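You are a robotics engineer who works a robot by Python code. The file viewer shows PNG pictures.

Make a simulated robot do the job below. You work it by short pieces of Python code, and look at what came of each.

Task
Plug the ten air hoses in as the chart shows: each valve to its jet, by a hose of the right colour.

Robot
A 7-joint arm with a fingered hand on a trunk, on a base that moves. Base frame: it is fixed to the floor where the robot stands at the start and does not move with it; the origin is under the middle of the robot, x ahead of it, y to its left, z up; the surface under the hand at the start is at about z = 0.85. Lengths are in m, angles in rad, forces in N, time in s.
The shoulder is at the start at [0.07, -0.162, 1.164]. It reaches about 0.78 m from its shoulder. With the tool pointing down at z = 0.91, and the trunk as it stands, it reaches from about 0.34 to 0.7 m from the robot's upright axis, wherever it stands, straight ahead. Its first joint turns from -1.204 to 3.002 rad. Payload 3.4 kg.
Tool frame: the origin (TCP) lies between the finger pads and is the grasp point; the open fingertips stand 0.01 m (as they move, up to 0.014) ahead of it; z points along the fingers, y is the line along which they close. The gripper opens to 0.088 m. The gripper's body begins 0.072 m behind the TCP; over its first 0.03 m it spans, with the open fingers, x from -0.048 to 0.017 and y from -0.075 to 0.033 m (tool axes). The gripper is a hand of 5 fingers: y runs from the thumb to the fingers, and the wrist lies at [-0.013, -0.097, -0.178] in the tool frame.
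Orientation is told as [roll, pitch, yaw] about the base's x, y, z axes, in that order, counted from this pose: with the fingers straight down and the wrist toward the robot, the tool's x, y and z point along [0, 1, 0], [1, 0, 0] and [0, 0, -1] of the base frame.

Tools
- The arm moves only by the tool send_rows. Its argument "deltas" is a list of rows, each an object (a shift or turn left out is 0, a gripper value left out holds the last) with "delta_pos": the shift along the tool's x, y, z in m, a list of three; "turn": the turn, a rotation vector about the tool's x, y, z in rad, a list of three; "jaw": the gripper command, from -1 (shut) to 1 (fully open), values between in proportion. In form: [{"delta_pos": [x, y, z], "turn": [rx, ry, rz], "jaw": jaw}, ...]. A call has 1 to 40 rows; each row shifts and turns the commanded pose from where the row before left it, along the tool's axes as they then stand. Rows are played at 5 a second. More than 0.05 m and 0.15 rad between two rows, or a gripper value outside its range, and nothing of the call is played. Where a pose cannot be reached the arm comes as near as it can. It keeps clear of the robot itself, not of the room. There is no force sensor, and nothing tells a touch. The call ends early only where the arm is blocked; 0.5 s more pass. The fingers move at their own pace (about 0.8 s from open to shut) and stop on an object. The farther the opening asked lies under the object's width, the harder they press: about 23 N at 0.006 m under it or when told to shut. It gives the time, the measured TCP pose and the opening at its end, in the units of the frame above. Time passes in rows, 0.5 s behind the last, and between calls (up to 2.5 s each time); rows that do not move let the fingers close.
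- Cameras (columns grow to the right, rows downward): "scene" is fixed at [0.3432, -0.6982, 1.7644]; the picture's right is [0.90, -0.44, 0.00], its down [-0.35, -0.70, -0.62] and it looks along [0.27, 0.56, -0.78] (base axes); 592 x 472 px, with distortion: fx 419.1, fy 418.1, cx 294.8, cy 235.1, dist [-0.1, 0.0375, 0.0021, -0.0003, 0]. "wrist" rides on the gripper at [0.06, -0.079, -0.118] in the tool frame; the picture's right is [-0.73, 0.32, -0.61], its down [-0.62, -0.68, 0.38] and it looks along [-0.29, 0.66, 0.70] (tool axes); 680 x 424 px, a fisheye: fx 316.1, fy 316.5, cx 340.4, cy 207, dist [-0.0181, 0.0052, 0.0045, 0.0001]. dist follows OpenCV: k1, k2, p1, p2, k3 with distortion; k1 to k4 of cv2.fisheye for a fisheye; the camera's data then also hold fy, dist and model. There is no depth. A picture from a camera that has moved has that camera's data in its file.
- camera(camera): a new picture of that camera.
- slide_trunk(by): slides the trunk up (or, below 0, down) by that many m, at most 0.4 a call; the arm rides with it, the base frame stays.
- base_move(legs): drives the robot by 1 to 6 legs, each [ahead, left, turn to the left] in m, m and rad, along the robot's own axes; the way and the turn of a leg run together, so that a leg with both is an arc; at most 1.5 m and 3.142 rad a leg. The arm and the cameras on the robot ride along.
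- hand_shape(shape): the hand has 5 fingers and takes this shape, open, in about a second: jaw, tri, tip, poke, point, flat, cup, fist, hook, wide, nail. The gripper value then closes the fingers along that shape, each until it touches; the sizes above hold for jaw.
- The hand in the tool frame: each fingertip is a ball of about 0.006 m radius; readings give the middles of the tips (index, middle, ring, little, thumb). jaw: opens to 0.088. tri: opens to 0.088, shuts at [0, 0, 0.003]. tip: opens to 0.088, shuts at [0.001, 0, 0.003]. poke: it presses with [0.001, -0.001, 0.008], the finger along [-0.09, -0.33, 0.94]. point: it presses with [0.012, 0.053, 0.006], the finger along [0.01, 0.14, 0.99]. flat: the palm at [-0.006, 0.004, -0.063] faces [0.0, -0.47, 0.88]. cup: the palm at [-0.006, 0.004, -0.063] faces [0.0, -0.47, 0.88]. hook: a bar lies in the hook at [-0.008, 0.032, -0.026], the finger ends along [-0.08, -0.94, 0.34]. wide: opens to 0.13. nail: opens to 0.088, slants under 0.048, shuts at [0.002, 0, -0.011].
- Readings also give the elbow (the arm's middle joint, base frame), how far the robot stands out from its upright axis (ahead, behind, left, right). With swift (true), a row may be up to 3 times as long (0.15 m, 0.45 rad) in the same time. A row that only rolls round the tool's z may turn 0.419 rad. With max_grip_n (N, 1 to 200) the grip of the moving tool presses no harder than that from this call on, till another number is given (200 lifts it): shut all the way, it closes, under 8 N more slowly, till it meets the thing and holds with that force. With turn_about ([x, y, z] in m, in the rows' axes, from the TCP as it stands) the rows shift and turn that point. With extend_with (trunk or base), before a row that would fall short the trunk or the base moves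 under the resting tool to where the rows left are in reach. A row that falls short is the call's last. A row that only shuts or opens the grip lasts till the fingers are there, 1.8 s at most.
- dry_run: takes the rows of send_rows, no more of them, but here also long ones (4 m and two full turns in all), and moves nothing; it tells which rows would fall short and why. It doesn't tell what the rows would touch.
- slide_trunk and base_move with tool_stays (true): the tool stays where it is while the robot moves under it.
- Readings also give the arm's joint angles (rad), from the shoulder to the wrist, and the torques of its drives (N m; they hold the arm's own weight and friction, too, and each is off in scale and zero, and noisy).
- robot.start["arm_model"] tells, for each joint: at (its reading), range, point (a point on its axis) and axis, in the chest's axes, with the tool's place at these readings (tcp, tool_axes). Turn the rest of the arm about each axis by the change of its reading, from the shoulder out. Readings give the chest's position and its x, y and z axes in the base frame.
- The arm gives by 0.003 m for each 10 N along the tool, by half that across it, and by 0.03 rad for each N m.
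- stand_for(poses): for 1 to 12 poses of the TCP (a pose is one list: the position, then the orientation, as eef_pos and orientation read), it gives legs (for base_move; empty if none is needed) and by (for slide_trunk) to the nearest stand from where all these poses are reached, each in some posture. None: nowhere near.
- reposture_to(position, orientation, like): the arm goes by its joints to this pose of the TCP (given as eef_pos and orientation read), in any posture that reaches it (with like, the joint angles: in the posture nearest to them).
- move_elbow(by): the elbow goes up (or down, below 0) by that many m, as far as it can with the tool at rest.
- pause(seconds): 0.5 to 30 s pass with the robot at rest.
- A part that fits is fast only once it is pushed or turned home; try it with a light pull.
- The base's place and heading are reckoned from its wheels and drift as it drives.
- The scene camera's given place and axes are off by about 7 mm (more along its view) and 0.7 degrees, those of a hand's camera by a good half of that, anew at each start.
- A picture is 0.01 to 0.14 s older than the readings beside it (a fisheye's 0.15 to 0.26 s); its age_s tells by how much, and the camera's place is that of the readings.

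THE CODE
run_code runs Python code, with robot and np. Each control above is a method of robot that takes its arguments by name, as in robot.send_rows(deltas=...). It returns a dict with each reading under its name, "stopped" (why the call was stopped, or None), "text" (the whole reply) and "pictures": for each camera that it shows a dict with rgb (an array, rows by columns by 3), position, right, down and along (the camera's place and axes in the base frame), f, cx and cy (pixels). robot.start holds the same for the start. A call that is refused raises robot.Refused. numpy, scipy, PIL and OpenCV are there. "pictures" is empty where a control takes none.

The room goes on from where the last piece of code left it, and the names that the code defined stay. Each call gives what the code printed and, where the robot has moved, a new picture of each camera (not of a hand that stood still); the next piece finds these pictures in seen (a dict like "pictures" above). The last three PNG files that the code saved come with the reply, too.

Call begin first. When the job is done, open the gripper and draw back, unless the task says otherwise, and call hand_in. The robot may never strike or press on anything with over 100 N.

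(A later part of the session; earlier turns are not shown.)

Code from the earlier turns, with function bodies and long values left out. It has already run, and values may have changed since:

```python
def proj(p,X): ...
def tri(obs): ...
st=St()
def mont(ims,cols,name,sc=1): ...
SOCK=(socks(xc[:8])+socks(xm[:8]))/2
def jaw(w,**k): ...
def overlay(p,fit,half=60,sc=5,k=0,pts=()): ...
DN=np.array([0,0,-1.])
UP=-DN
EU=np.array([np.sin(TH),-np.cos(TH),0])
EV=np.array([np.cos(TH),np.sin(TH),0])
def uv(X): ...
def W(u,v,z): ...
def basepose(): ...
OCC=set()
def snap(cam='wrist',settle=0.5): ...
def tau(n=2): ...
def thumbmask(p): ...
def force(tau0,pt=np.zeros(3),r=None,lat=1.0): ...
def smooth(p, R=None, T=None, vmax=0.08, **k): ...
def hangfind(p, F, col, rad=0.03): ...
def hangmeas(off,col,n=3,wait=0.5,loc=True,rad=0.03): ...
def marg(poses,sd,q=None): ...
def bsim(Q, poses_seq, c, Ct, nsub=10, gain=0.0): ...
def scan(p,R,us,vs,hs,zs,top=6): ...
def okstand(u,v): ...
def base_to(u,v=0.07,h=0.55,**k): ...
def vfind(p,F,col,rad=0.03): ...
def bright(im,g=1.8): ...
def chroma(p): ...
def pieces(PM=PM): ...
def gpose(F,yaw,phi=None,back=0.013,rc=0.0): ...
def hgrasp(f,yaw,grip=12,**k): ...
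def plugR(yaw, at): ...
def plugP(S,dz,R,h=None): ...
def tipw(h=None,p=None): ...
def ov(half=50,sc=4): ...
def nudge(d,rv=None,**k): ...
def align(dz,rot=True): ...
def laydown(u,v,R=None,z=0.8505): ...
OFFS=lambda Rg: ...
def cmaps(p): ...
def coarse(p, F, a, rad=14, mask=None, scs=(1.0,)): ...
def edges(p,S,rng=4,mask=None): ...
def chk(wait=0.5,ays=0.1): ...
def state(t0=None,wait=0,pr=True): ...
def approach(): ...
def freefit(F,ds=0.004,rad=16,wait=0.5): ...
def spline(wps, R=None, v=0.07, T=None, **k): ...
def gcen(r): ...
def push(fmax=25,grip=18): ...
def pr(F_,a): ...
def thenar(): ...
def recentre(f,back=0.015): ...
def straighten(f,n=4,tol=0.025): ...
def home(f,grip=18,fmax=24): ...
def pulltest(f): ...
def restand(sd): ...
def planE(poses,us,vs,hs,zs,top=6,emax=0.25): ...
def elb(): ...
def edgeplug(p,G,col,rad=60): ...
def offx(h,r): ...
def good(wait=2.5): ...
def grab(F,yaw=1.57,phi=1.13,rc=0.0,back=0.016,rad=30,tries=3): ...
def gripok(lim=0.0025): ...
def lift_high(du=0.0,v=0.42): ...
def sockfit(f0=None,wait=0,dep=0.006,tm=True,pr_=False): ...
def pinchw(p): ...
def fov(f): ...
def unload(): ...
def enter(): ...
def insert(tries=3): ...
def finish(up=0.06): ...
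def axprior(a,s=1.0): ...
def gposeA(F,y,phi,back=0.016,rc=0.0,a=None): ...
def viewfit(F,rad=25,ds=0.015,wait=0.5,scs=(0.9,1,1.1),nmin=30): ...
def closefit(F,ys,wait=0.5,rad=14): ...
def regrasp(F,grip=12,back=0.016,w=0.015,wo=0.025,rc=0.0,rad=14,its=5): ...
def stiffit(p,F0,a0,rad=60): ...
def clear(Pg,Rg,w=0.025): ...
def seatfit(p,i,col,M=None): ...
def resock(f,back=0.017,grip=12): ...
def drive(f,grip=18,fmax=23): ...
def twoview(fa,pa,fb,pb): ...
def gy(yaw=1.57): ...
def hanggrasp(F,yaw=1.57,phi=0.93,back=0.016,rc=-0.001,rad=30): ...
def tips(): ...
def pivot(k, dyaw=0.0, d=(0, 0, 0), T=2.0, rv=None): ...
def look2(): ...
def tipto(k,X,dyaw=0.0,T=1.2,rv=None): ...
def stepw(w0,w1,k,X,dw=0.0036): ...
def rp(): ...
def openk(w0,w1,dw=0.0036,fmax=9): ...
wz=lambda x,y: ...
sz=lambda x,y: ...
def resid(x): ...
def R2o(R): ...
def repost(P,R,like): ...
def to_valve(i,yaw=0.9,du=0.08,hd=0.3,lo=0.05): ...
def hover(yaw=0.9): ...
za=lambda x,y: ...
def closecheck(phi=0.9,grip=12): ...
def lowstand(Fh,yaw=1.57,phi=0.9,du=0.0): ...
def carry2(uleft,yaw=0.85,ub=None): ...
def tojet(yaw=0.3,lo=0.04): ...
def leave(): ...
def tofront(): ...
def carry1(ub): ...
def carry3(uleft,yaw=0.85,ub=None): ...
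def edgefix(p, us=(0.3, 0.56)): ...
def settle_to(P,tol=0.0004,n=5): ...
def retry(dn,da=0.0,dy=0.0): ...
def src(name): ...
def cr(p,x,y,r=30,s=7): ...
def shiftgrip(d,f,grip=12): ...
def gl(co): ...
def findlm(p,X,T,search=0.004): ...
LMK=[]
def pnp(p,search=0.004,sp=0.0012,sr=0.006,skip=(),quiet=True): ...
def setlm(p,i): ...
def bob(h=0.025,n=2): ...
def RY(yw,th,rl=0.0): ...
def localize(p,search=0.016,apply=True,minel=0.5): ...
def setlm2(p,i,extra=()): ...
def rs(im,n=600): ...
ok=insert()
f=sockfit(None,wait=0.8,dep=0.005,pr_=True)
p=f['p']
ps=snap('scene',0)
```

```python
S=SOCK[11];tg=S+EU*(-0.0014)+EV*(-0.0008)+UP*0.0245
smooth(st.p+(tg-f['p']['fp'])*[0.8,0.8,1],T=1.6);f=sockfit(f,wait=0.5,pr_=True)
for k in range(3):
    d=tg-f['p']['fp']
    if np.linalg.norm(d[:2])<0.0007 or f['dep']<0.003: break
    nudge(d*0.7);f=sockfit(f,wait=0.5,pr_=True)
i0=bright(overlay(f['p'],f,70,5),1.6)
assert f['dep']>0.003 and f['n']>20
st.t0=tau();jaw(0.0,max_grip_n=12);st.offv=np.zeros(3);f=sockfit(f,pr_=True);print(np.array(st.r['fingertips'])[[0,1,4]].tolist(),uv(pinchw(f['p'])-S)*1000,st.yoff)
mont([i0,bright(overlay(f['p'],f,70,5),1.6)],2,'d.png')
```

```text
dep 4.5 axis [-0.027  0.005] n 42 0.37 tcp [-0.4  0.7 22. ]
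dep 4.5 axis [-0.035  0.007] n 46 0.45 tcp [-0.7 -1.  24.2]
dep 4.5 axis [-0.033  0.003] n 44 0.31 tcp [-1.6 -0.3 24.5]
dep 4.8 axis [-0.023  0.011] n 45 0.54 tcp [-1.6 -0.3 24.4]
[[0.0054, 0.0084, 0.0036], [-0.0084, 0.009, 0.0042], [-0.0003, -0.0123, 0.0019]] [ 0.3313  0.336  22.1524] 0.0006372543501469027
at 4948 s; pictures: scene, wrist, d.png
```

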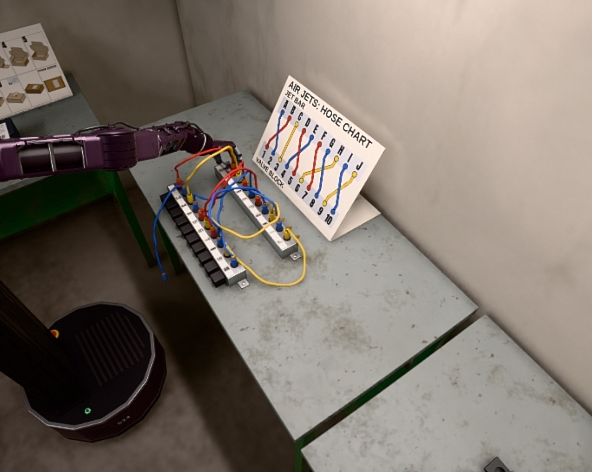

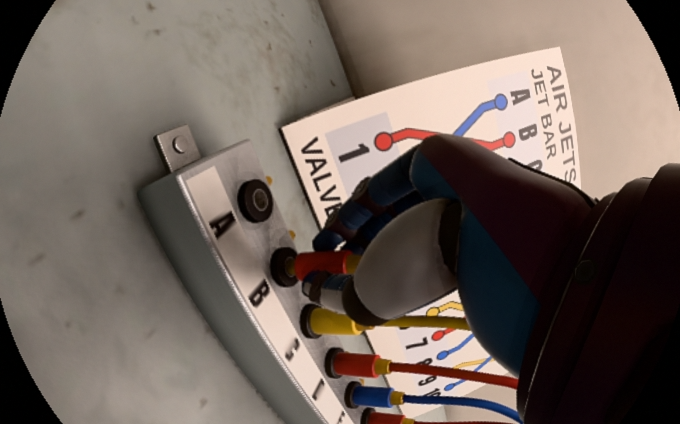

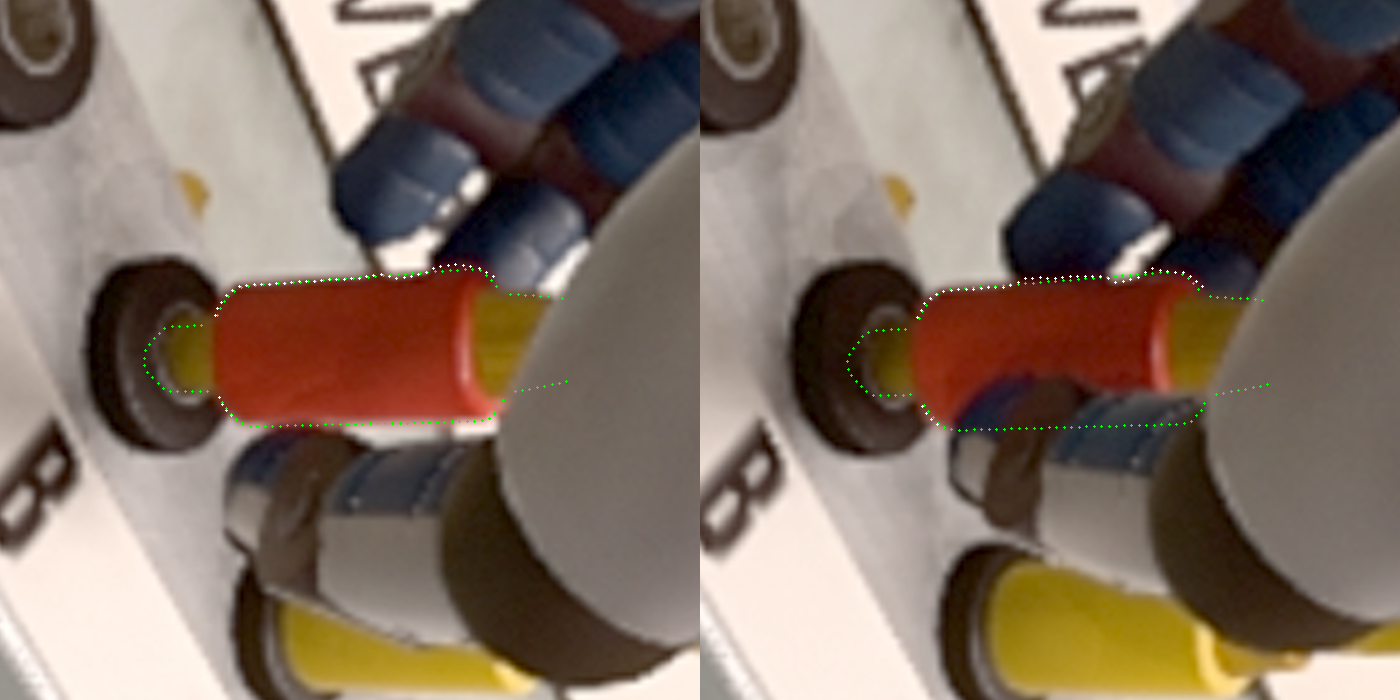

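```python
st.yoff=0.0
def drive(f,grip=18,fmax=23):
    S=SOCK[st.si];st.r=robot.send_rows(deltas=[{'jaw':-1}],max_grip_n=grip);f=sockfit(f);log=[];ims=[];res='jam'
    for k in range(14):
        ft=np.array(st.r['fingertips']);dy=ft[0,1]-ft[1,1];spread=ft[0,0]-ft[1,0]
        if abs(dy)>0.006 or spread>0.0215: res='fingers';break
        e=(S-pinchw(f['p']))*[1,1,0];ne=np.linalg.norm(e);c=e*0.6*(ne>0.0008)*f['pnp']
        if ne>0.005: res='slip';break
        nudge(DN*(0.002 if ne<0.002 else 0.001)+np.clip(c,-0.0015,0.0015));f=sockfit(f);F=force(st.t0);zp=pinchw(f['p'])[2]-S[2]
        log.append('%.1f/%.0f/%.1f/%.2f/%.1f/%.1f'%(f['dep']*1000,F[2],zp*1000,np.hypot(*f['a'][:2]),ne*1000,dy*1000))
        if k%4==1: ims.append(fov(f))
        if f['dep']>0.0113 and F[2]>15: res='home';break
        if F[2]>fmax or zp<0.0075: res='home' if f['dep']>0.0113 else 'jam';break
    if res=='fingers' and f['dep']>0.0118: res='home'
    print(res,'dep/F/zp/tilt/e/dy',' '.join(log));return res,f,ims+[fov(f)]
res,f,im=drive(f);st.f=f;unload();mont(im[-4:],4,'a.png');print(res,st.npnp,np.array(st.r['fingertips'])[[0,1,4]].tolist())
```

```text
home dep/F/zp/tilt/e/dy 5.0/2/21.9/0.06/0.7/1.6 5.0/6/21.6/0.08/0.1/2.2 5.2/8/21.2/0.05/0.9/2.2 5.4/10/20.8/0.02/0.5/1.7 5.4/12/20.3/0.03/0.6/1.7 6.0/13/19.4/0.02/0.8/1.7 6.5/16/18.8/0.01/1.4/0.7 8.5/13/17.0/0.00/1.4/0.7 11.4/15/14.3/0.01/0.8/0.7
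home 2 [[0.0015, 0.0098, 0.0045], [-0.0114, 0.0089, 0.0039], [-0.002, -0.0107, 0.0027]]
at 4955 s; pictures: scene, wrist, a.png
```

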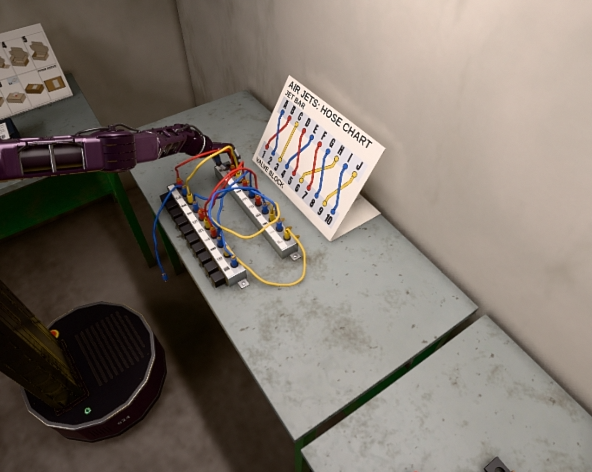

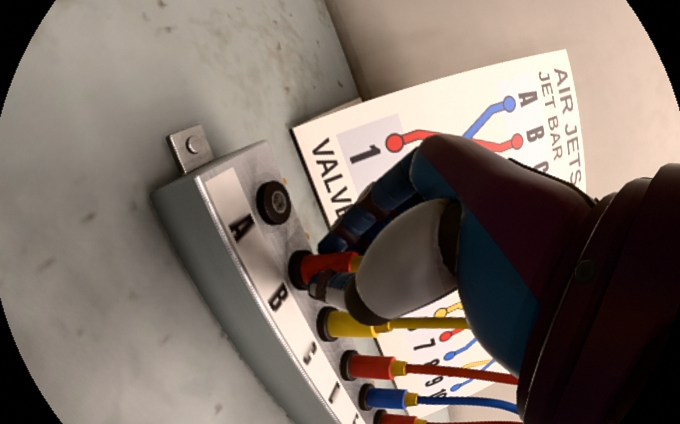

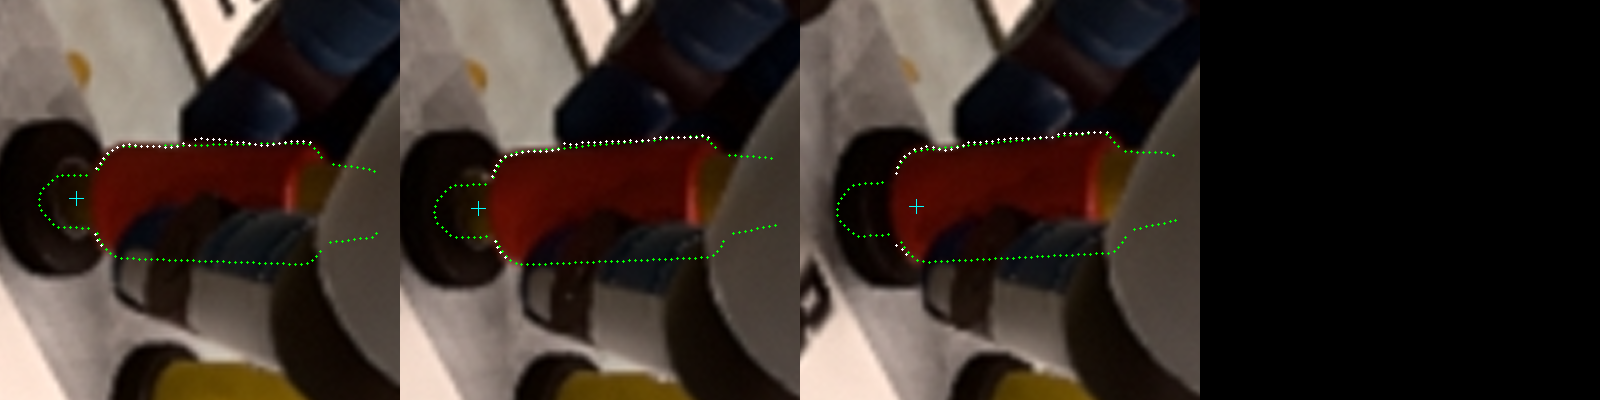

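```python
log=[]
for k in range(10):
    nudge(DN*0.002);f=sockfit(f);F=force(st.t0);log.append('%.1f/%.0f/%.1f'%(f['dep']*1000,F[2],(pinchw(f['p'])[2]-SOCK[11][2])*1000))
    if F[2]>19: break
print(' '.join(log));st.f=f;i0=fov(f);unload();f=sockfit(f,wait=0.5,pr_=True);st.f=f;mont([i0,fov(f)],2,'a.png');print(np.array(st.r['fingertips'])[[0,1,4]].tolist())
```

```text
12.4/5/14.0 12.7/9/13.9 12.7/11/13.6 12.7/14/13.1 13.1/17/12.9 13.1/18/13.3 12.8/19/10.9 13.2/21/10.2
dep 13.7 axis [ 0.028 -0.015] n 37 0.57 tcp [-4.9 -3.4 11.6]
[[0.0056, 0.0092, 0.004], [-0.0111, 0.009, 0.0041], [-0.0017, -0.0087, 0.0017]]
at 4961 s; pictures: scene, wrist, a.png
```

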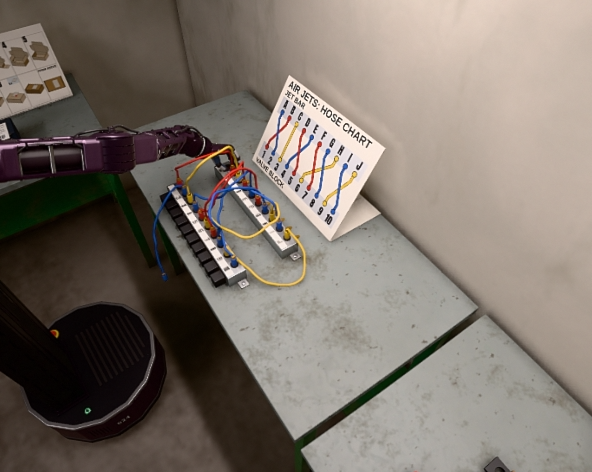

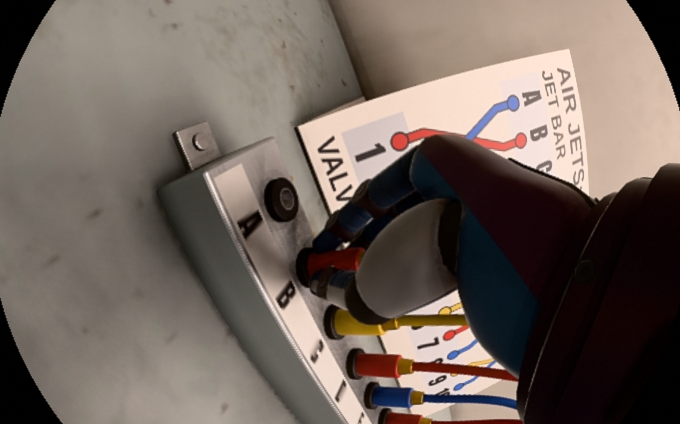

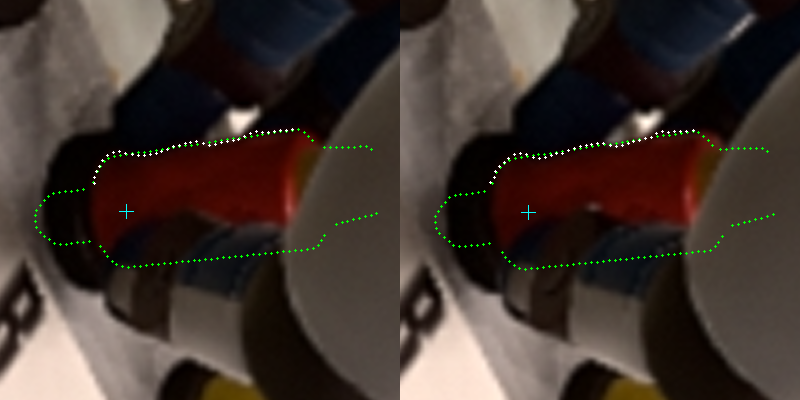

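```python
finish(0.028)
p=leave();pnp(p,quiet=False)
for i,c in ((11,'r'),(12,'y')):
    g=seatfit(p,i,c,thumbmask(p));print(i,round(g['gap'],1),np.round(uv(g['a'])[:2],3),g['n'],round(g['rms'],2))
print(OCC);LMK.clear()
```

```text
pull -3.7 N, depth 13.6 -> 13.6
dep 13.0 axis [-0.024 -0.026] n 59 0.32 tcp [-2.4 -2.8 30.7]
pnp sockets 1 labels 0 [ 0.   0.1 -0.   0.3 -0.1  0.1] rms 0.0
11 -0.3 [-0.015  0.01 ] 51 0.33
12 -0.6 [-0.013  0.019] 45 0.34
{0, 1, 2, 3, 4, 5, 6, 7, 8, 9, 11, 12, 13, 14, 15, 16, 17, 18, 19}
at 4972 s; pictures: scene, wrist, b.png
```

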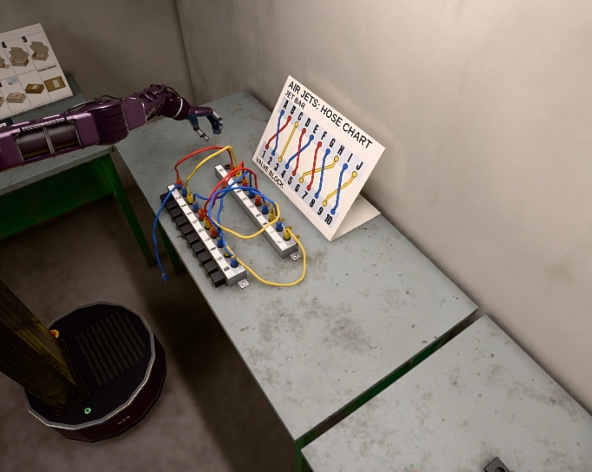

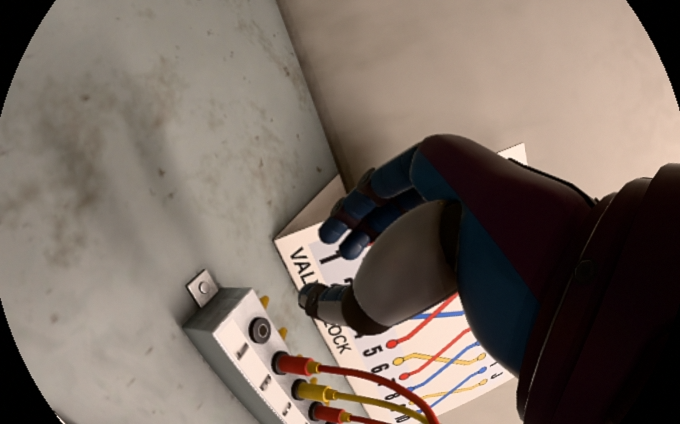

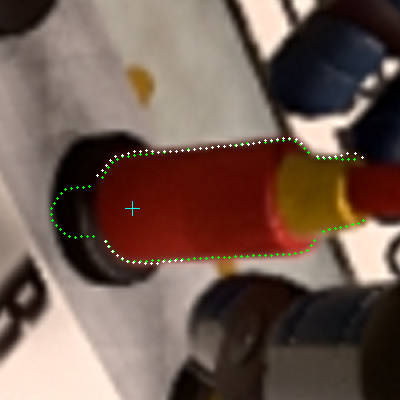

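```python
for n in ['tofront','lowstand','grab','carry1','carry3','tojet','leave','finish','insert']:
    try:
        print(src(n))
    except Exception as e:
        print(n,e)
print(st.p, uv(st.p), basepose())
ps=snap('scene',0)
from PIL import Image
Image.fromarray(ps['rgb']).resize((1184,944),Image.LANCZOS).save('sc.png')
```

```text
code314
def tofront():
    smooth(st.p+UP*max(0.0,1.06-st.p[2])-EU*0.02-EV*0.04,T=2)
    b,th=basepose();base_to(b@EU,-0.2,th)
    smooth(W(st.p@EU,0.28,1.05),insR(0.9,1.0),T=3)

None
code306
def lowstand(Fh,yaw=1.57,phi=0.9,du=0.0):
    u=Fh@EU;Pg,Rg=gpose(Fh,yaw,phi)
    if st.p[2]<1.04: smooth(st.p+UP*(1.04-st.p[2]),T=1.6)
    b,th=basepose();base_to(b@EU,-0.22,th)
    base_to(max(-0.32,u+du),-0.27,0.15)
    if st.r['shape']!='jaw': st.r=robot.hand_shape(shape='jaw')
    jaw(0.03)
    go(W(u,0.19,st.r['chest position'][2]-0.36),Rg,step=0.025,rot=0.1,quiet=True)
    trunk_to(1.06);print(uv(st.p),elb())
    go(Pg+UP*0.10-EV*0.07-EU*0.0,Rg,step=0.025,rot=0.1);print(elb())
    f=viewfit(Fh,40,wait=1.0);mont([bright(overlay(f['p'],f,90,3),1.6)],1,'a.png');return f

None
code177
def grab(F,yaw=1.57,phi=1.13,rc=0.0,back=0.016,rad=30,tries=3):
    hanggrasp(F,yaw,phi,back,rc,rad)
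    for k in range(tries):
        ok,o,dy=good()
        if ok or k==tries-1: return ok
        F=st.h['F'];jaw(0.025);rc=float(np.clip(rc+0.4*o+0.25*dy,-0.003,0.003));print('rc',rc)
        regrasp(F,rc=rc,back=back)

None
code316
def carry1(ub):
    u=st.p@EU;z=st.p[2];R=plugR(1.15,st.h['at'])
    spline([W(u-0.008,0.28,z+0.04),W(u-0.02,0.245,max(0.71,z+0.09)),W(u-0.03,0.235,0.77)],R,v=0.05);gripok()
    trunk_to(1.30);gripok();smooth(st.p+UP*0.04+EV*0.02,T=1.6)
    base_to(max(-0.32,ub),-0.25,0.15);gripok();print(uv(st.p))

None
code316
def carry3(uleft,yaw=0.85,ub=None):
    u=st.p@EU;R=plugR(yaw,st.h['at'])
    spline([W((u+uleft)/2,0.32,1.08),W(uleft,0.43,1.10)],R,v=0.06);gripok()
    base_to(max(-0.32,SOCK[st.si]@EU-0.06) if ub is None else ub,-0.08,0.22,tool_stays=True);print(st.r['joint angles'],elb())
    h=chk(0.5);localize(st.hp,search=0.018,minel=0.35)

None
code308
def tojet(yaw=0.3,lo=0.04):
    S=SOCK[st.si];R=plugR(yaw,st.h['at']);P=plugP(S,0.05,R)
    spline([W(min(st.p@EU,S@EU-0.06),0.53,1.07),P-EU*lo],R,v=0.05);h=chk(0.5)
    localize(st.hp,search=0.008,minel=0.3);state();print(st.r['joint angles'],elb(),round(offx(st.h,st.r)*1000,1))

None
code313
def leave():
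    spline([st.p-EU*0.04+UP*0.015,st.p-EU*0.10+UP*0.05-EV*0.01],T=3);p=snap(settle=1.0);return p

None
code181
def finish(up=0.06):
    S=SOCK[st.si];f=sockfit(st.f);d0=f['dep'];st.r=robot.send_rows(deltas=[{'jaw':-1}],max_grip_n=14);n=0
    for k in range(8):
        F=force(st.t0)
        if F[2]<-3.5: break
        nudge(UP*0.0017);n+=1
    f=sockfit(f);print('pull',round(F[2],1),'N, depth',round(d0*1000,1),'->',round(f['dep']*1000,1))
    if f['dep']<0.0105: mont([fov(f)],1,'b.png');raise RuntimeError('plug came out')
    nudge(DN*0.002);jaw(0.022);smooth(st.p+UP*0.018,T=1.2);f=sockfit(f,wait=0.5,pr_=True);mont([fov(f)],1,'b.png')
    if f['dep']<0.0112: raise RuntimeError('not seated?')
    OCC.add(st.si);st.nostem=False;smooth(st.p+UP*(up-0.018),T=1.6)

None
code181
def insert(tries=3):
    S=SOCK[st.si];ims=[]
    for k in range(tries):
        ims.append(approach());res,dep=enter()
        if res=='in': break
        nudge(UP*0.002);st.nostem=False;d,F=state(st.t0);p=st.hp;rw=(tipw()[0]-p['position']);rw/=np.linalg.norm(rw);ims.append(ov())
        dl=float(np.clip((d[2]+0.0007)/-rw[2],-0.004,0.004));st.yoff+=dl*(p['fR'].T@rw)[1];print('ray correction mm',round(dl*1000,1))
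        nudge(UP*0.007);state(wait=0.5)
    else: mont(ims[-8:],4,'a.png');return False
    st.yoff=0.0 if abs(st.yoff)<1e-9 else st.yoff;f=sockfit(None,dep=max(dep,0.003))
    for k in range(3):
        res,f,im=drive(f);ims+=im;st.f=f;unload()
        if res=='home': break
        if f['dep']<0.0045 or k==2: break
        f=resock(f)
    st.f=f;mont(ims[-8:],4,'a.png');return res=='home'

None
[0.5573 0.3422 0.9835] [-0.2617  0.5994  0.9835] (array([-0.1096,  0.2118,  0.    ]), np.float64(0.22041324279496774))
at 4972 s; pictures: sc.png
```

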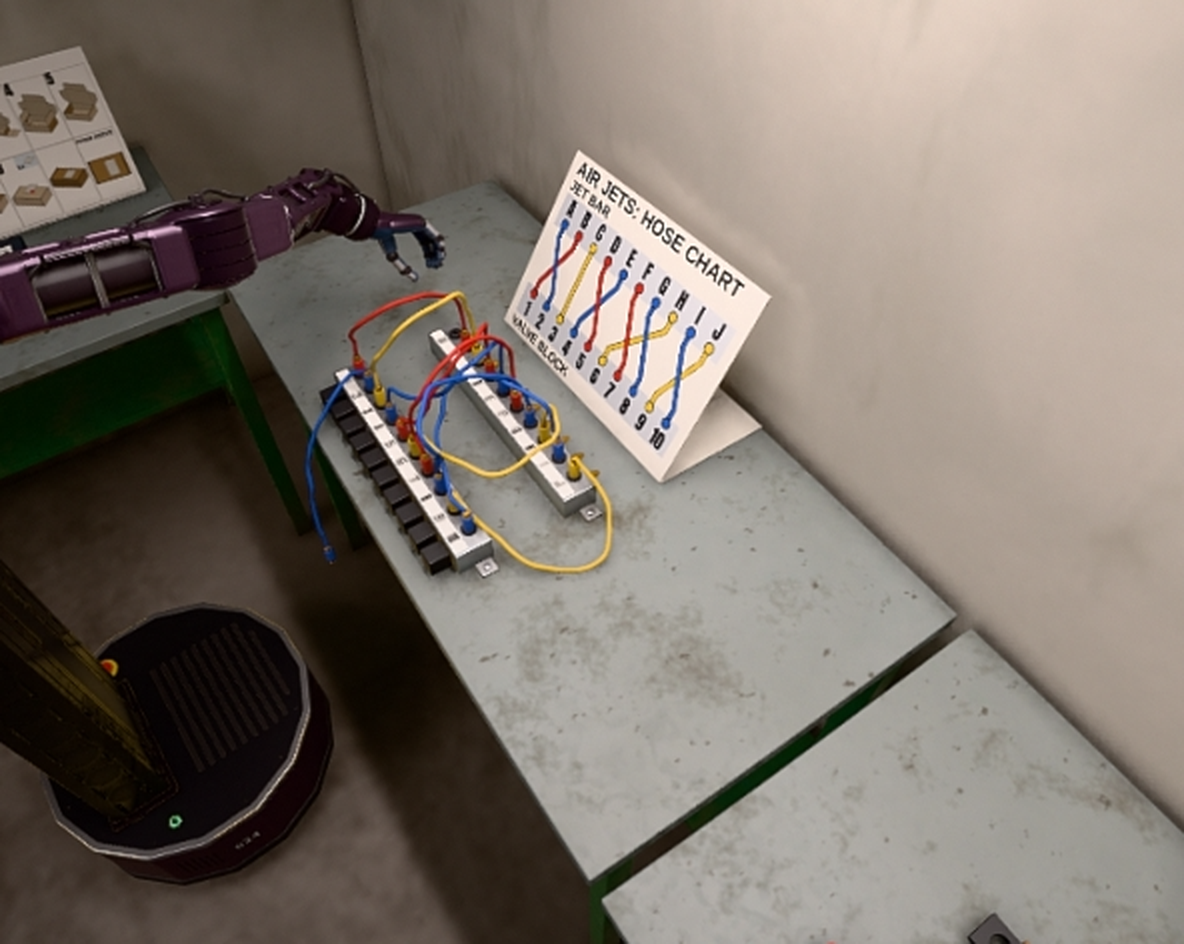

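```python
smooth(st.p+UP*0.08-EU*0.04,T=2.0)
tofront()
p=snap(settle=1.0);ps=snap('scene',0)
print(uv(st.p))
X0=W(-0.127,0.311,0.60)
print(proj(p,X0),proj(ps,X0))
Image.fromarray(p['rgb']).resize((1360,848),Image.LANCZOS).save('a.png')
```

```text
base u,v,h [-0.217 -0.205  0.219] stop None
[-0.3212  0.28    1.05  ]
[[ 81.6147 343.5016]] [[168.2726 277.4363]]
at 4983 s; pictures: scene, wrist, a.png
```

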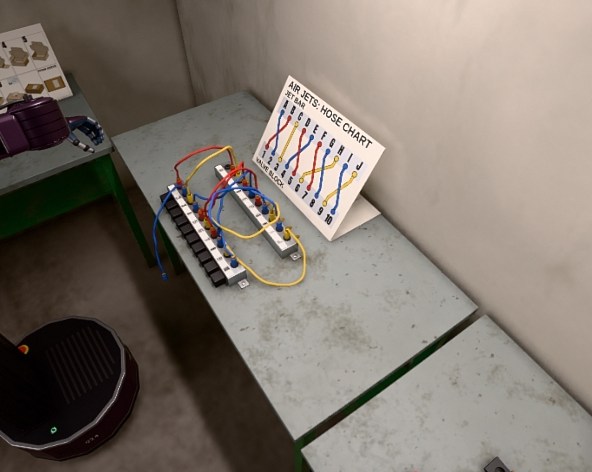

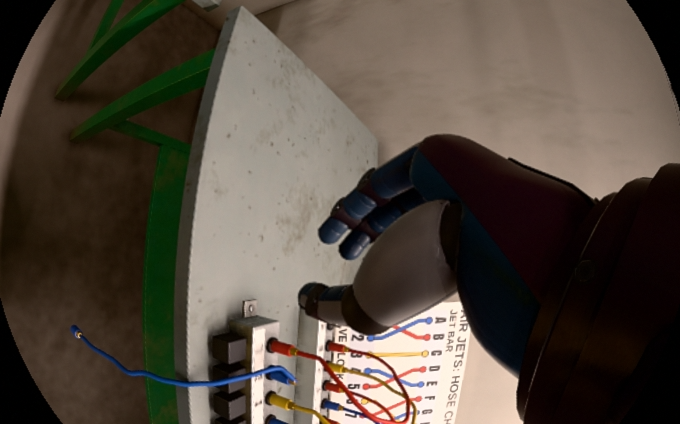

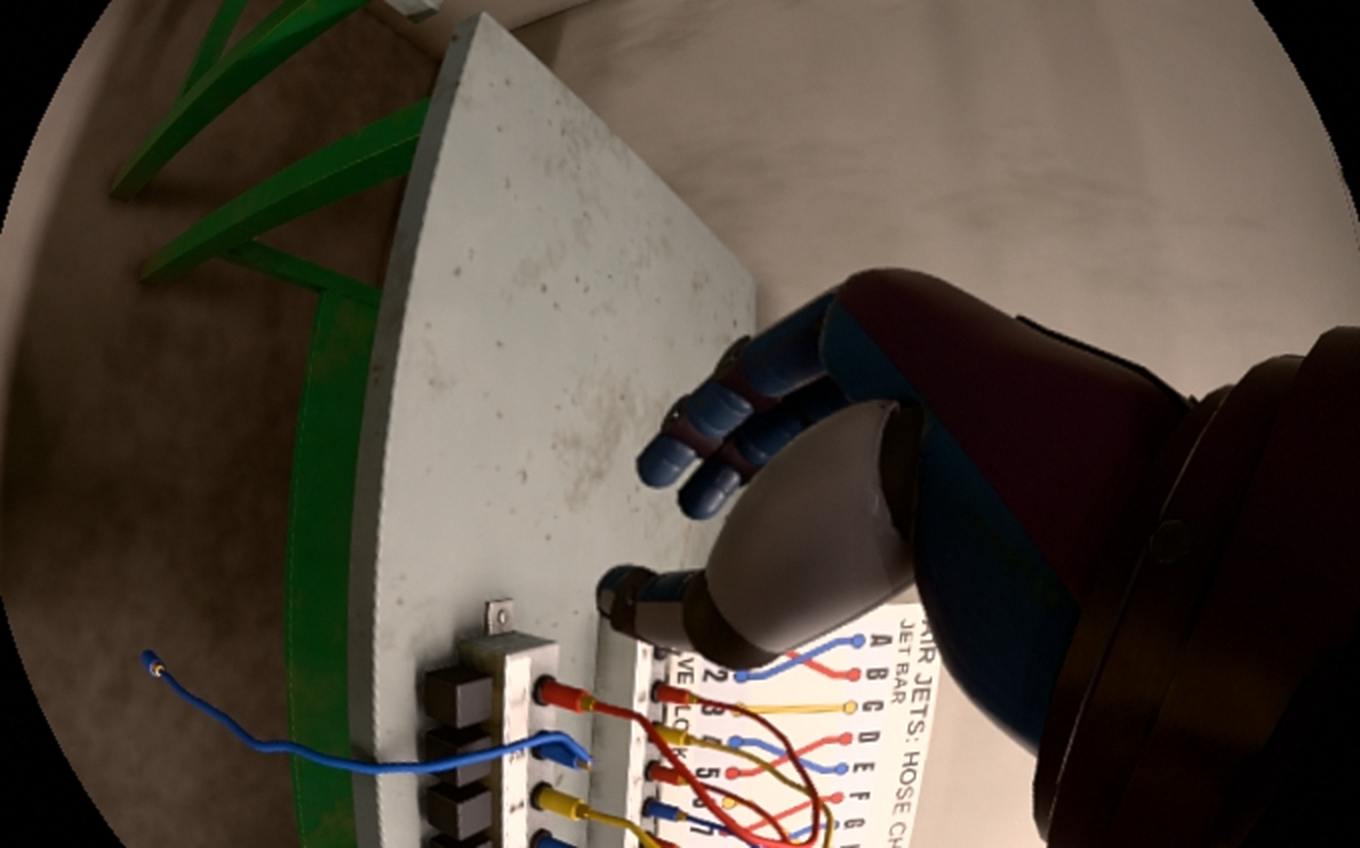

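```python
X,e=tri([(p,(75.5,330.5)),(ps,(164,277))]);print(uv(X),e)
st.col='b';st.si=10;st.ax=DN.copy();st.axs=0.01;st.tol=0.0006
f=lowstand(X+DN*0.01,1.57,0.9,-0.02)
print(uv(f['F']),{k:v for k,v in f.items() if k not in('p',)})
```

```text
[-0.1458  0.3023  0.5889] [1.2582214467137611, 0.7005112370553792]
base u,v,h [-0.223 -0.214  0.225] stop None
base u,v,h [-0.166 -0.271  0.144] stop None
[-0.1453  0.1882  0.7114] [0.158 0.06  1.016]
t 4993.0 uvz [-0.1459  0.2306  0.6938] err [-0.1  0.1 -0.6] w 0.0291 q [ 1.42  0.58 -2.2   1.81 -0.12 -0.41  0.74]
[0.146 0.066 1.005]
view [-0.1435  0.2987  0.5876] axis [ 0.01  0.   -1.  ] n 64 0.12 bias 0.39 sc 0.78
[-0.1435  0.2987  0.5876] {'F': array([0.2759, 0.1835, 0.5876]), 'a': array([ 0.0044, -0.0049, -1.    ]), 'tip': array([0.276 , 0.1834, 0.5753]), 'n': 64, 'rms': 0.11847155190264745, 'bias': np.float64(0.3914203886500776), 'E': [[array([0, 0, 0, 0, 0, 0, 0, 0, 0, 0, 0, 0, 0, 0, 0, 0, 0, 0, 0, 0, 0, 0, 0, 0, 0, 0, 0, 0, 0, 0, 0, 0, 0, 0, 0, 0, 0, 0, 0, 0, 0, 0, 0, 0, 0, 0, 0,
       1, 1, 1, 1, 1, 1, 1, 1, 1, 1, 1, 2, 2, 2, 2, 2, 2]), array([[ 0.0037, -0.0061, -0.0256],
       [ 0.0051, -0.005 , -0.0256],
       [ 0.0061, -0.0036, -0.0255],
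       [ 0.0061, -0.0036, -0.024 ],
       [ 0.0061, -0.0036, -0.0226],
       [ 0.0061, -0.0036, -0.0211],
       [ 0.0061, -0.0036, -0.0197],
       [ 0.0061, -0.0036, -0.0183],
       [ 0.0061, -0.0036, -0.0168],
       [ 0.0061, -0.0036, -0.0154],
       [ 0.0061, -0.0036, -0.0139],
       [ 0.0061, -0.0036, -0.0125],
       [ 0.0061, -0.0036, -0.011 ],
       [ 0.0061, -0.0036, -0.0096],
       [ 0.0061, -0.0036, -0.0081],
       [ 0.0061, -0.0036, -0.0067],
       [ 0.0061, -0.0036, -0.0053],
       [ 0.0061, -0.0036, -0.0038],
       [ 0.0061, -0.0036, -0.0024],
       [ 0.0061, -0.0036, -0.0009],
       [ 0.0066, -0.0025, -0.0004],
       [ 0.007 , -0.0008, -0.0004],
       [ 0.007 ,  0.0008, -0.0004],
       [ 0.0067,  0.0022, -0.0004],
       [-0.001 ,  0.007 , -0.0004],
       [-0.0024,  0.0067, -0.0004],
       [-0.0038,  0.006 , -0.0004],
       [-0.0052,  0.0048, -0.0004],
       [-0.0061,  0.0036, -0.0006],
       [-0.0061,  0.0036, -0.0021],
       [-0.0061,  0.0036, -0.0035],
       [-0.0061,  0.0036, -0.005 ],
       [-0.0061,  0.0036, -0.0064],
       [-0.0061,  0.0036, -0.0079],
       [-0.0061,  0.0036, -0.0093],
       [-0.0061,  0.0036, -0.0108],
       [-0.0061,  0.0036, -0.0122],
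       [-0.0061,  0.0036, -0.0137],
       [-0.0061,  0.0036, -0.0152],
       [-0.0061,  0.0036, -0.0166],
       [-0.0061,  0.0036, -0.0181],
       [-0.0061,  0.0036, -0.0195],
       [-0.0061,  0.0036, -0.021 ],
       [-0.0061,  0.0036, -0.0224],
       [-0.0061,  0.0036, -0.0239],
       [-0.0061,  0.0036, -0.0253],
       [-0.0068,  0.0021, -0.0256],
       [ 0.0029, -0.0017,  0.0084],
       [ 0.0031, -0.0015,  0.0098],
       [ 0.0034,  0.0002,  0.0098],
       [ 0.0024,  0.0003,  0.0112],
       [ 0.0016,  0.0008,  0.0121],
       [ 0.0007,  0.0017,  0.0121],
       [-0.0006,  0.0017,  0.0121],
       [-0.0011,  0.0027,  0.0105],
       [-0.0022,  0.0026,  0.0098],
       [-0.0029,  0.0017,  0.0092],
       [-0.0029,  0.0017,  0.0077],
       [ 0.0034, -0.002 , -0.0334],
       [ 0.0035, -0.0022, -0.032 ],
       [ 0.0036, -0.0024, -0.0306],
       [-0.0037,  0.0022, -0.0306],
       [-0.0036,  0.0021, -0.032 ],
       [-0.0035,  0.002 , -0.0333]]), array([[249.8188, 309.4461],
       [248.5229, 310.1916],
       [246.9229, 310.4281],
       [245.4375, 310.1434],
       [244.0041, 309.7005],
       [242.6208, 309.1054],
       [241.1872, 308.6632],
       [239.7772, 308.1491],
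       [238.3402, 307.7172],
       [236.8901, 307.3253],
       [235.4696, 306.8431],
       [234.0563, 306.3392],
       [232.6295, 305.8763],
       [231.189 , 305.4551],
       [229.7911, 304.9042],
       [228.3727, 304.4158],
       [226.9507, 303.9383],
       [225.5091, 303.5204],
       [224.1216, 302.938 ],
       [222.7054, 302.4429],
       [221.2331, 301.8479],
       [220.0892, 300.7321],
       [219.1584, 299.4933],
       [218.5205, 298.0167],
       [221.5708, 286.4403],
       [222.6747, 285.3346],
       [224.1316, 284.5587],
       [225.7782, 284.4007],
       [227.2971, 284.7973],
       [228.7491, 285.1759],
       [230.1726, 285.6533],
       [231.6477, 285.9511],
       [233.1066, 286.3053],
       [234.5338, 286.77  ],
       [235.9907, 287.1313],
       [237.4246, 287.5724],
       [238.8664, 287.9862],
       [240.3142, 288.379 ],
       [241.741 , 288.8453],
       [243.2272, 289.1043],
       [244.6562, 289.5628],
       [246.0756, 290.0543],
       [247.5175, 290.4677],
       [249.0081, 290.7117],
       [250.4981, 290.9578],
       [251.8761, 291.5936],
       [253.1892, 292.5978],
       [215.3676, 295.4564],
       [214.0401, 294.6247],
       [212.8884, 293.4572],
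       [212.0955, 292.148 ],
       [211.7976, 290.6003],
       [211.8306, 288.9965],
       [212.7424, 287.5184],
       [214.0787, 286.781 ],
       [215.6309, 286.5155],
       [217.1107, 286.5861],
       [218.4303, 287.3915],
       [256.4024, 310.3148],
       [254.9897, 309.6194],
       [253.6077, 308.7197],
       [256.7946, 296.3973],
       [258.3267, 296.6451],
       [259.8482, 296.9168]]), array([[ 0.4365,  0.8997],
       [ 0.076 ,  0.9971],
       [-0.3124,  0.9499],
       [-0.3124,  0.9499],
       [-0.3124,  0.9499],
       [-0.3124,  0.9499],
       [-0.3124,  0.9499],
       [-0.3124,  0.9499],
       [-0.3124,  0.9499],
       [-0.3124,  0.9499],
       [-0.3124,  0.9499],
       [-0.3124,  0.9499],
       [-0.3124,  0.9499],
       [-0.3124,  0.9499],
       [-0.3124,  0.9499],
       [-0.3124,  0.9499],
       [-0.3124,  0.9499],
       [-0.3124,  0.9499],
       [-0.3124,  0.9499],
       [-0.3124,  0.9499],
       [-0.55  ,  0.8352],
       [-0.803 ,  0.596 ],
       [-0.8821,  0.4711],
       [-0.9711,  0.2388],
       [-0.6888, -0.7249],
       [-0.5911, -0.8066],
       [-0.3217, -0.9468],
       [ 0.0478, -0.9989],
       [ 0.276 , -0.9611],
       [ 0.276 , -0.9611],
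       [ 0.276 , -0.9611],
       [ 0.276 , -0.9611],
       [ 0.276 , -0.9611],
       [ 0.276 , -0.9611],
       [ 0.276 , -0.9611],
       [ 0.276 , -0.9611],
       [ 0.276 , -0.9611],
       [ 0.276 , -0.9611],
       [ 0.276 , -0.9611],
       [ 0.276 , -0.9611],
       [ 0.276 , -0.9611],
       [ 0.276 , -0.9611],
       [ 0.276 , -0.9611],
       [ 0.276 , -0.9611],
       [ 0.276 , -0.9611],
       [ 0.276 , -0.9611],
       [ 0.6172, -0.7868],
       [-0.3174,  0.9483],
       [-0.3972,  0.9177],
       [-0.8829,  0.4696],
       [-0.9162,  0.4006],
       [-0.9909,  0.1349],
       [-0.9488, -0.3158],
       [-0.5824, -0.8129],
       [-0.5441, -0.839 ],
       [-0.1439, -0.9896],
       [ 0.2989, -0.9543],
       [ 0.2989, -0.9543],
       [-0.148 ,  0.989 ],
       [-0.148 ,  0.989 ],
       [-0.148 ,  0.989 ],
       [ 0.4078, -0.9131],
       [ 0.4078, -0.9131],
       [ 0.4078, -0.9131]], dtype=float32)]], 'sc': np.float64(0.7757680722795269)}
at 4994 s; pictures: scene, wrist, a.png
```

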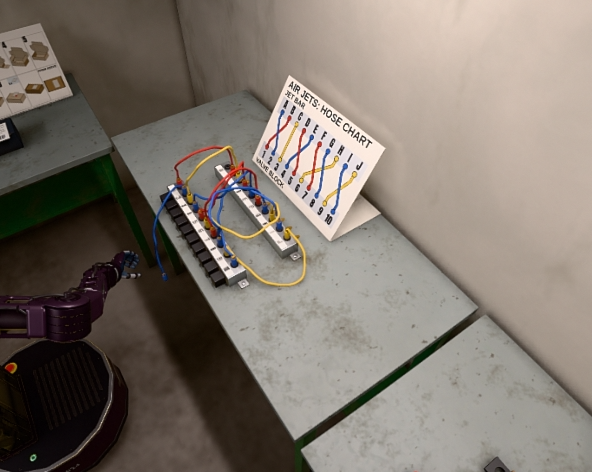

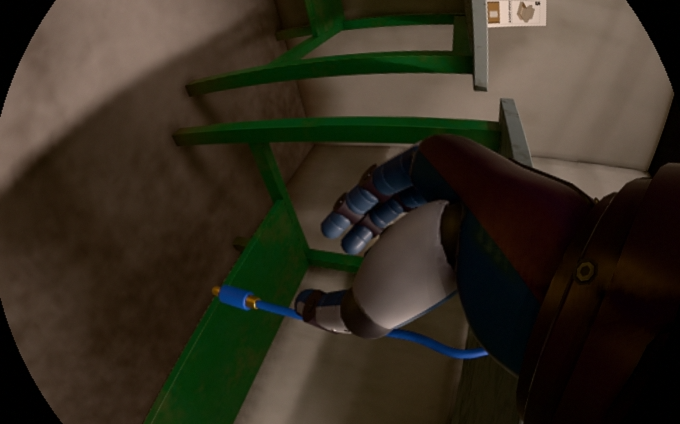

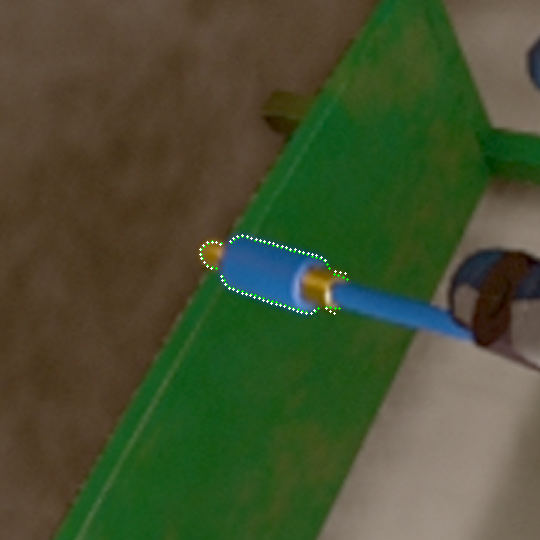

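```python
ok=grab(f['F'],1.57,0.95,rc=-0.001,tries=1);print(ok)
```

```text
view [-0.1452  0.3017  0.5859] axis [ 0. -0. -1.] n 89 0.13 bias 0.44 sc 1.01
view [-0.1426  0.3011  0.5856] axis [ 0.  0. -1.] n 78 0.17 bias 0.44 sc 0.92
tri [-0.1453  0.304   0.5837] [ 0.  0. -1.] clear 19
view [-0.1449  0.3025  0.5839] axis [ 0.01  0.   -1.  ] n 70 0.28 bias 0.54 sc 0.88
narrow err across -3.6 along 1.6 phi 54 axis [-0.02 -0.04 -1.  ] 74 0.39 0.6 0.71
   free y 1.3 85
narrow err across 0.5 along 1.7 phi 54 axis [ 0.02 -0.03 -1.  ] 78 0.35 0.74 0.75
inhand tip [17.7 -3.9 26.7] ay -0.16 phi 53.0 back 18.6 off [ 0.1 -0.1 -0.1] n 83 rms 0.32 w 0.0112
inhand tip [17.8 -3.  27.5] ay -0.136 phi 52.9 back 19.0 off [-0.6 -0.1  0.5] n 81 rms 0.27 w 0.0103
GOOD off 0.1 -0.8 dy 0.5 w 0.0103
True
at 5016 s; pictures: scene, wrist, b.png, a.png
```

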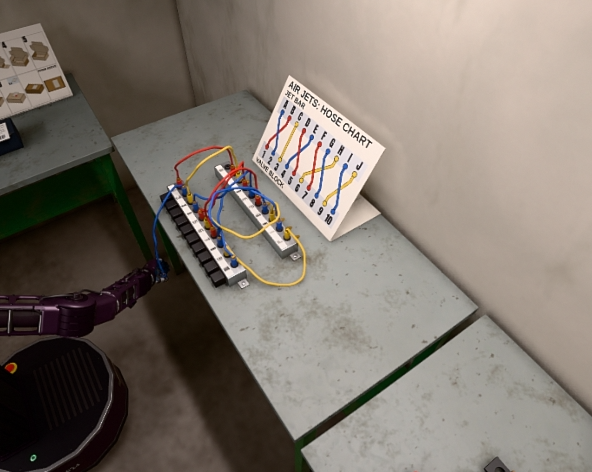

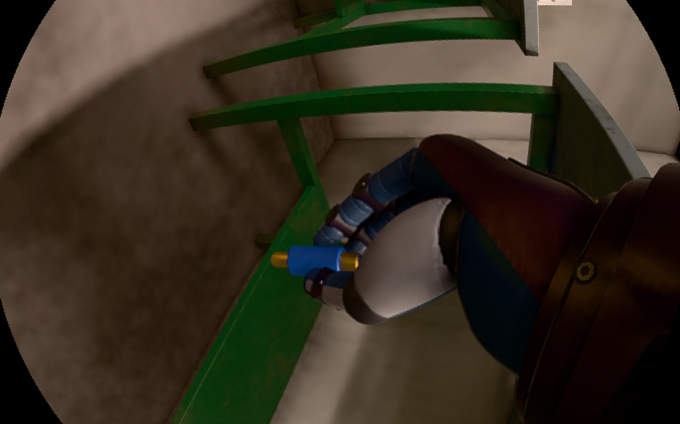

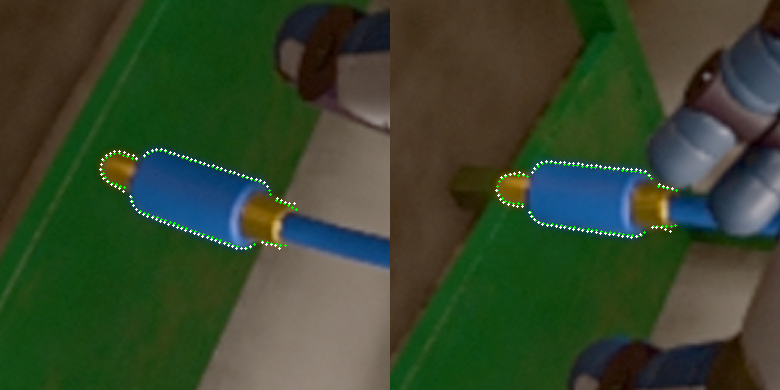

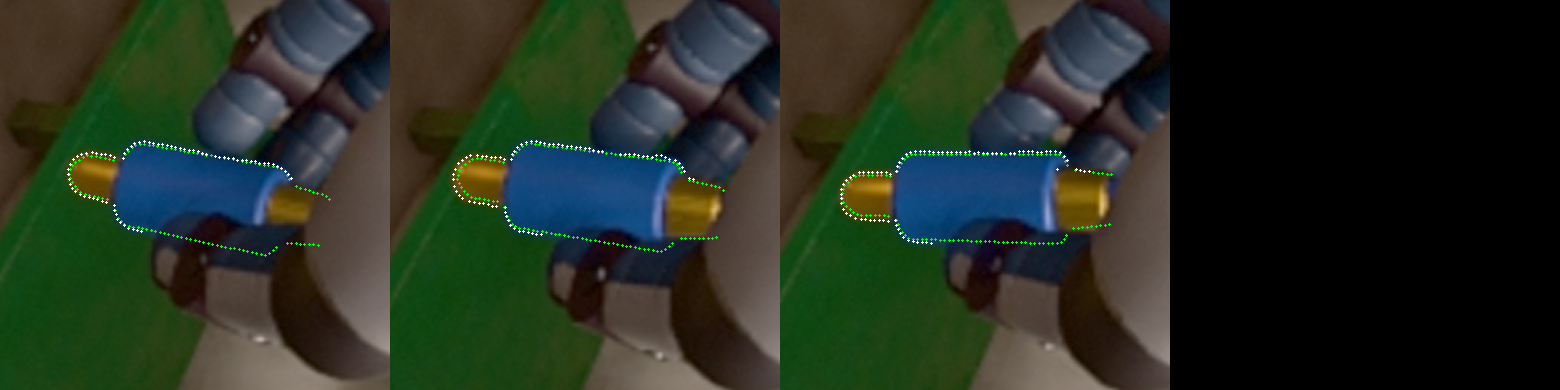

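```python
carry1(-0.23)
```

```text
inhand tip [15.8 -2.4 28.4] ay -0.106 phi 55.6 back 18.8 off [-0.6  0.   0.4] n 68 rms 0.31 w 0.011
inhand tip [16.3 -2.6 27.7] ay -0.114 phi 53.9 back 18.5 off [-0.6  0.   0.5] n 71 rms 0.62 w 0.011
base u,v,h [-0.232 -0.25   0.143] stop None
inhand tip [16.1 -2.  28.1] ay -0.094 phi 54.8 back 18.7 off [-0.6  0.   0.4] n 73 rms 0.38 w 0.0111
[-0.2374  0.2751  1.0475]
at 5027 s; pictures: scene, wrist
```

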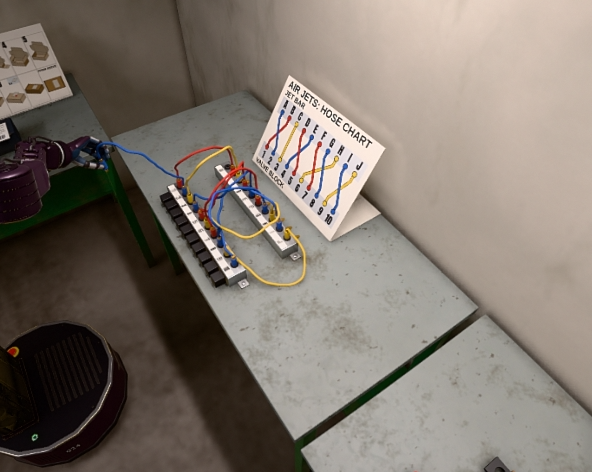

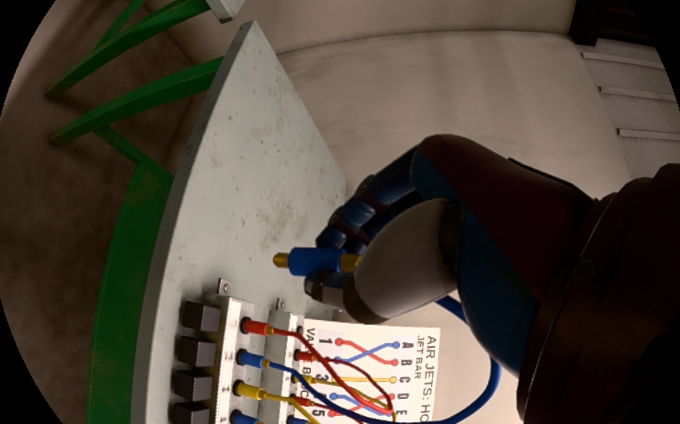

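```python
carry3(-0.295)
ps=snap('scene',0);mont([cr(ps['rgb'],(180,160),110,4)] if False else [np.array(Image.fromarray(ps['rgb'][60:300,40:340]).resize((1200,960),Image.LANCZOS))],1,'a.png')
```

```text
inhand tip [16.  -1.6 28.5] ay -0.08 phi 54.9 back 18.9 off [-0.8 -0.   0.6] n 76 rms 0.39 w 0.0111
base u,v,h [-0.251 -0.081  0.214] stop None
[1.717, 0.396, -1.957, 2.08, 0.555, -1.307, 1.025] [-0.028  0.303  1.335]
inhand tip [17.  -2.1 27.5] ay -0.099 phi 52.7 back 18.5 off [-1.  -0.   0.7] n 75 rms 0.39 w 0.0098
localize [10] [0.78] shift mm [1.4441 1.0755] rot 0.0 rms mm 0.0
at 5035 s; pictures: scene, wrist, a.png
```

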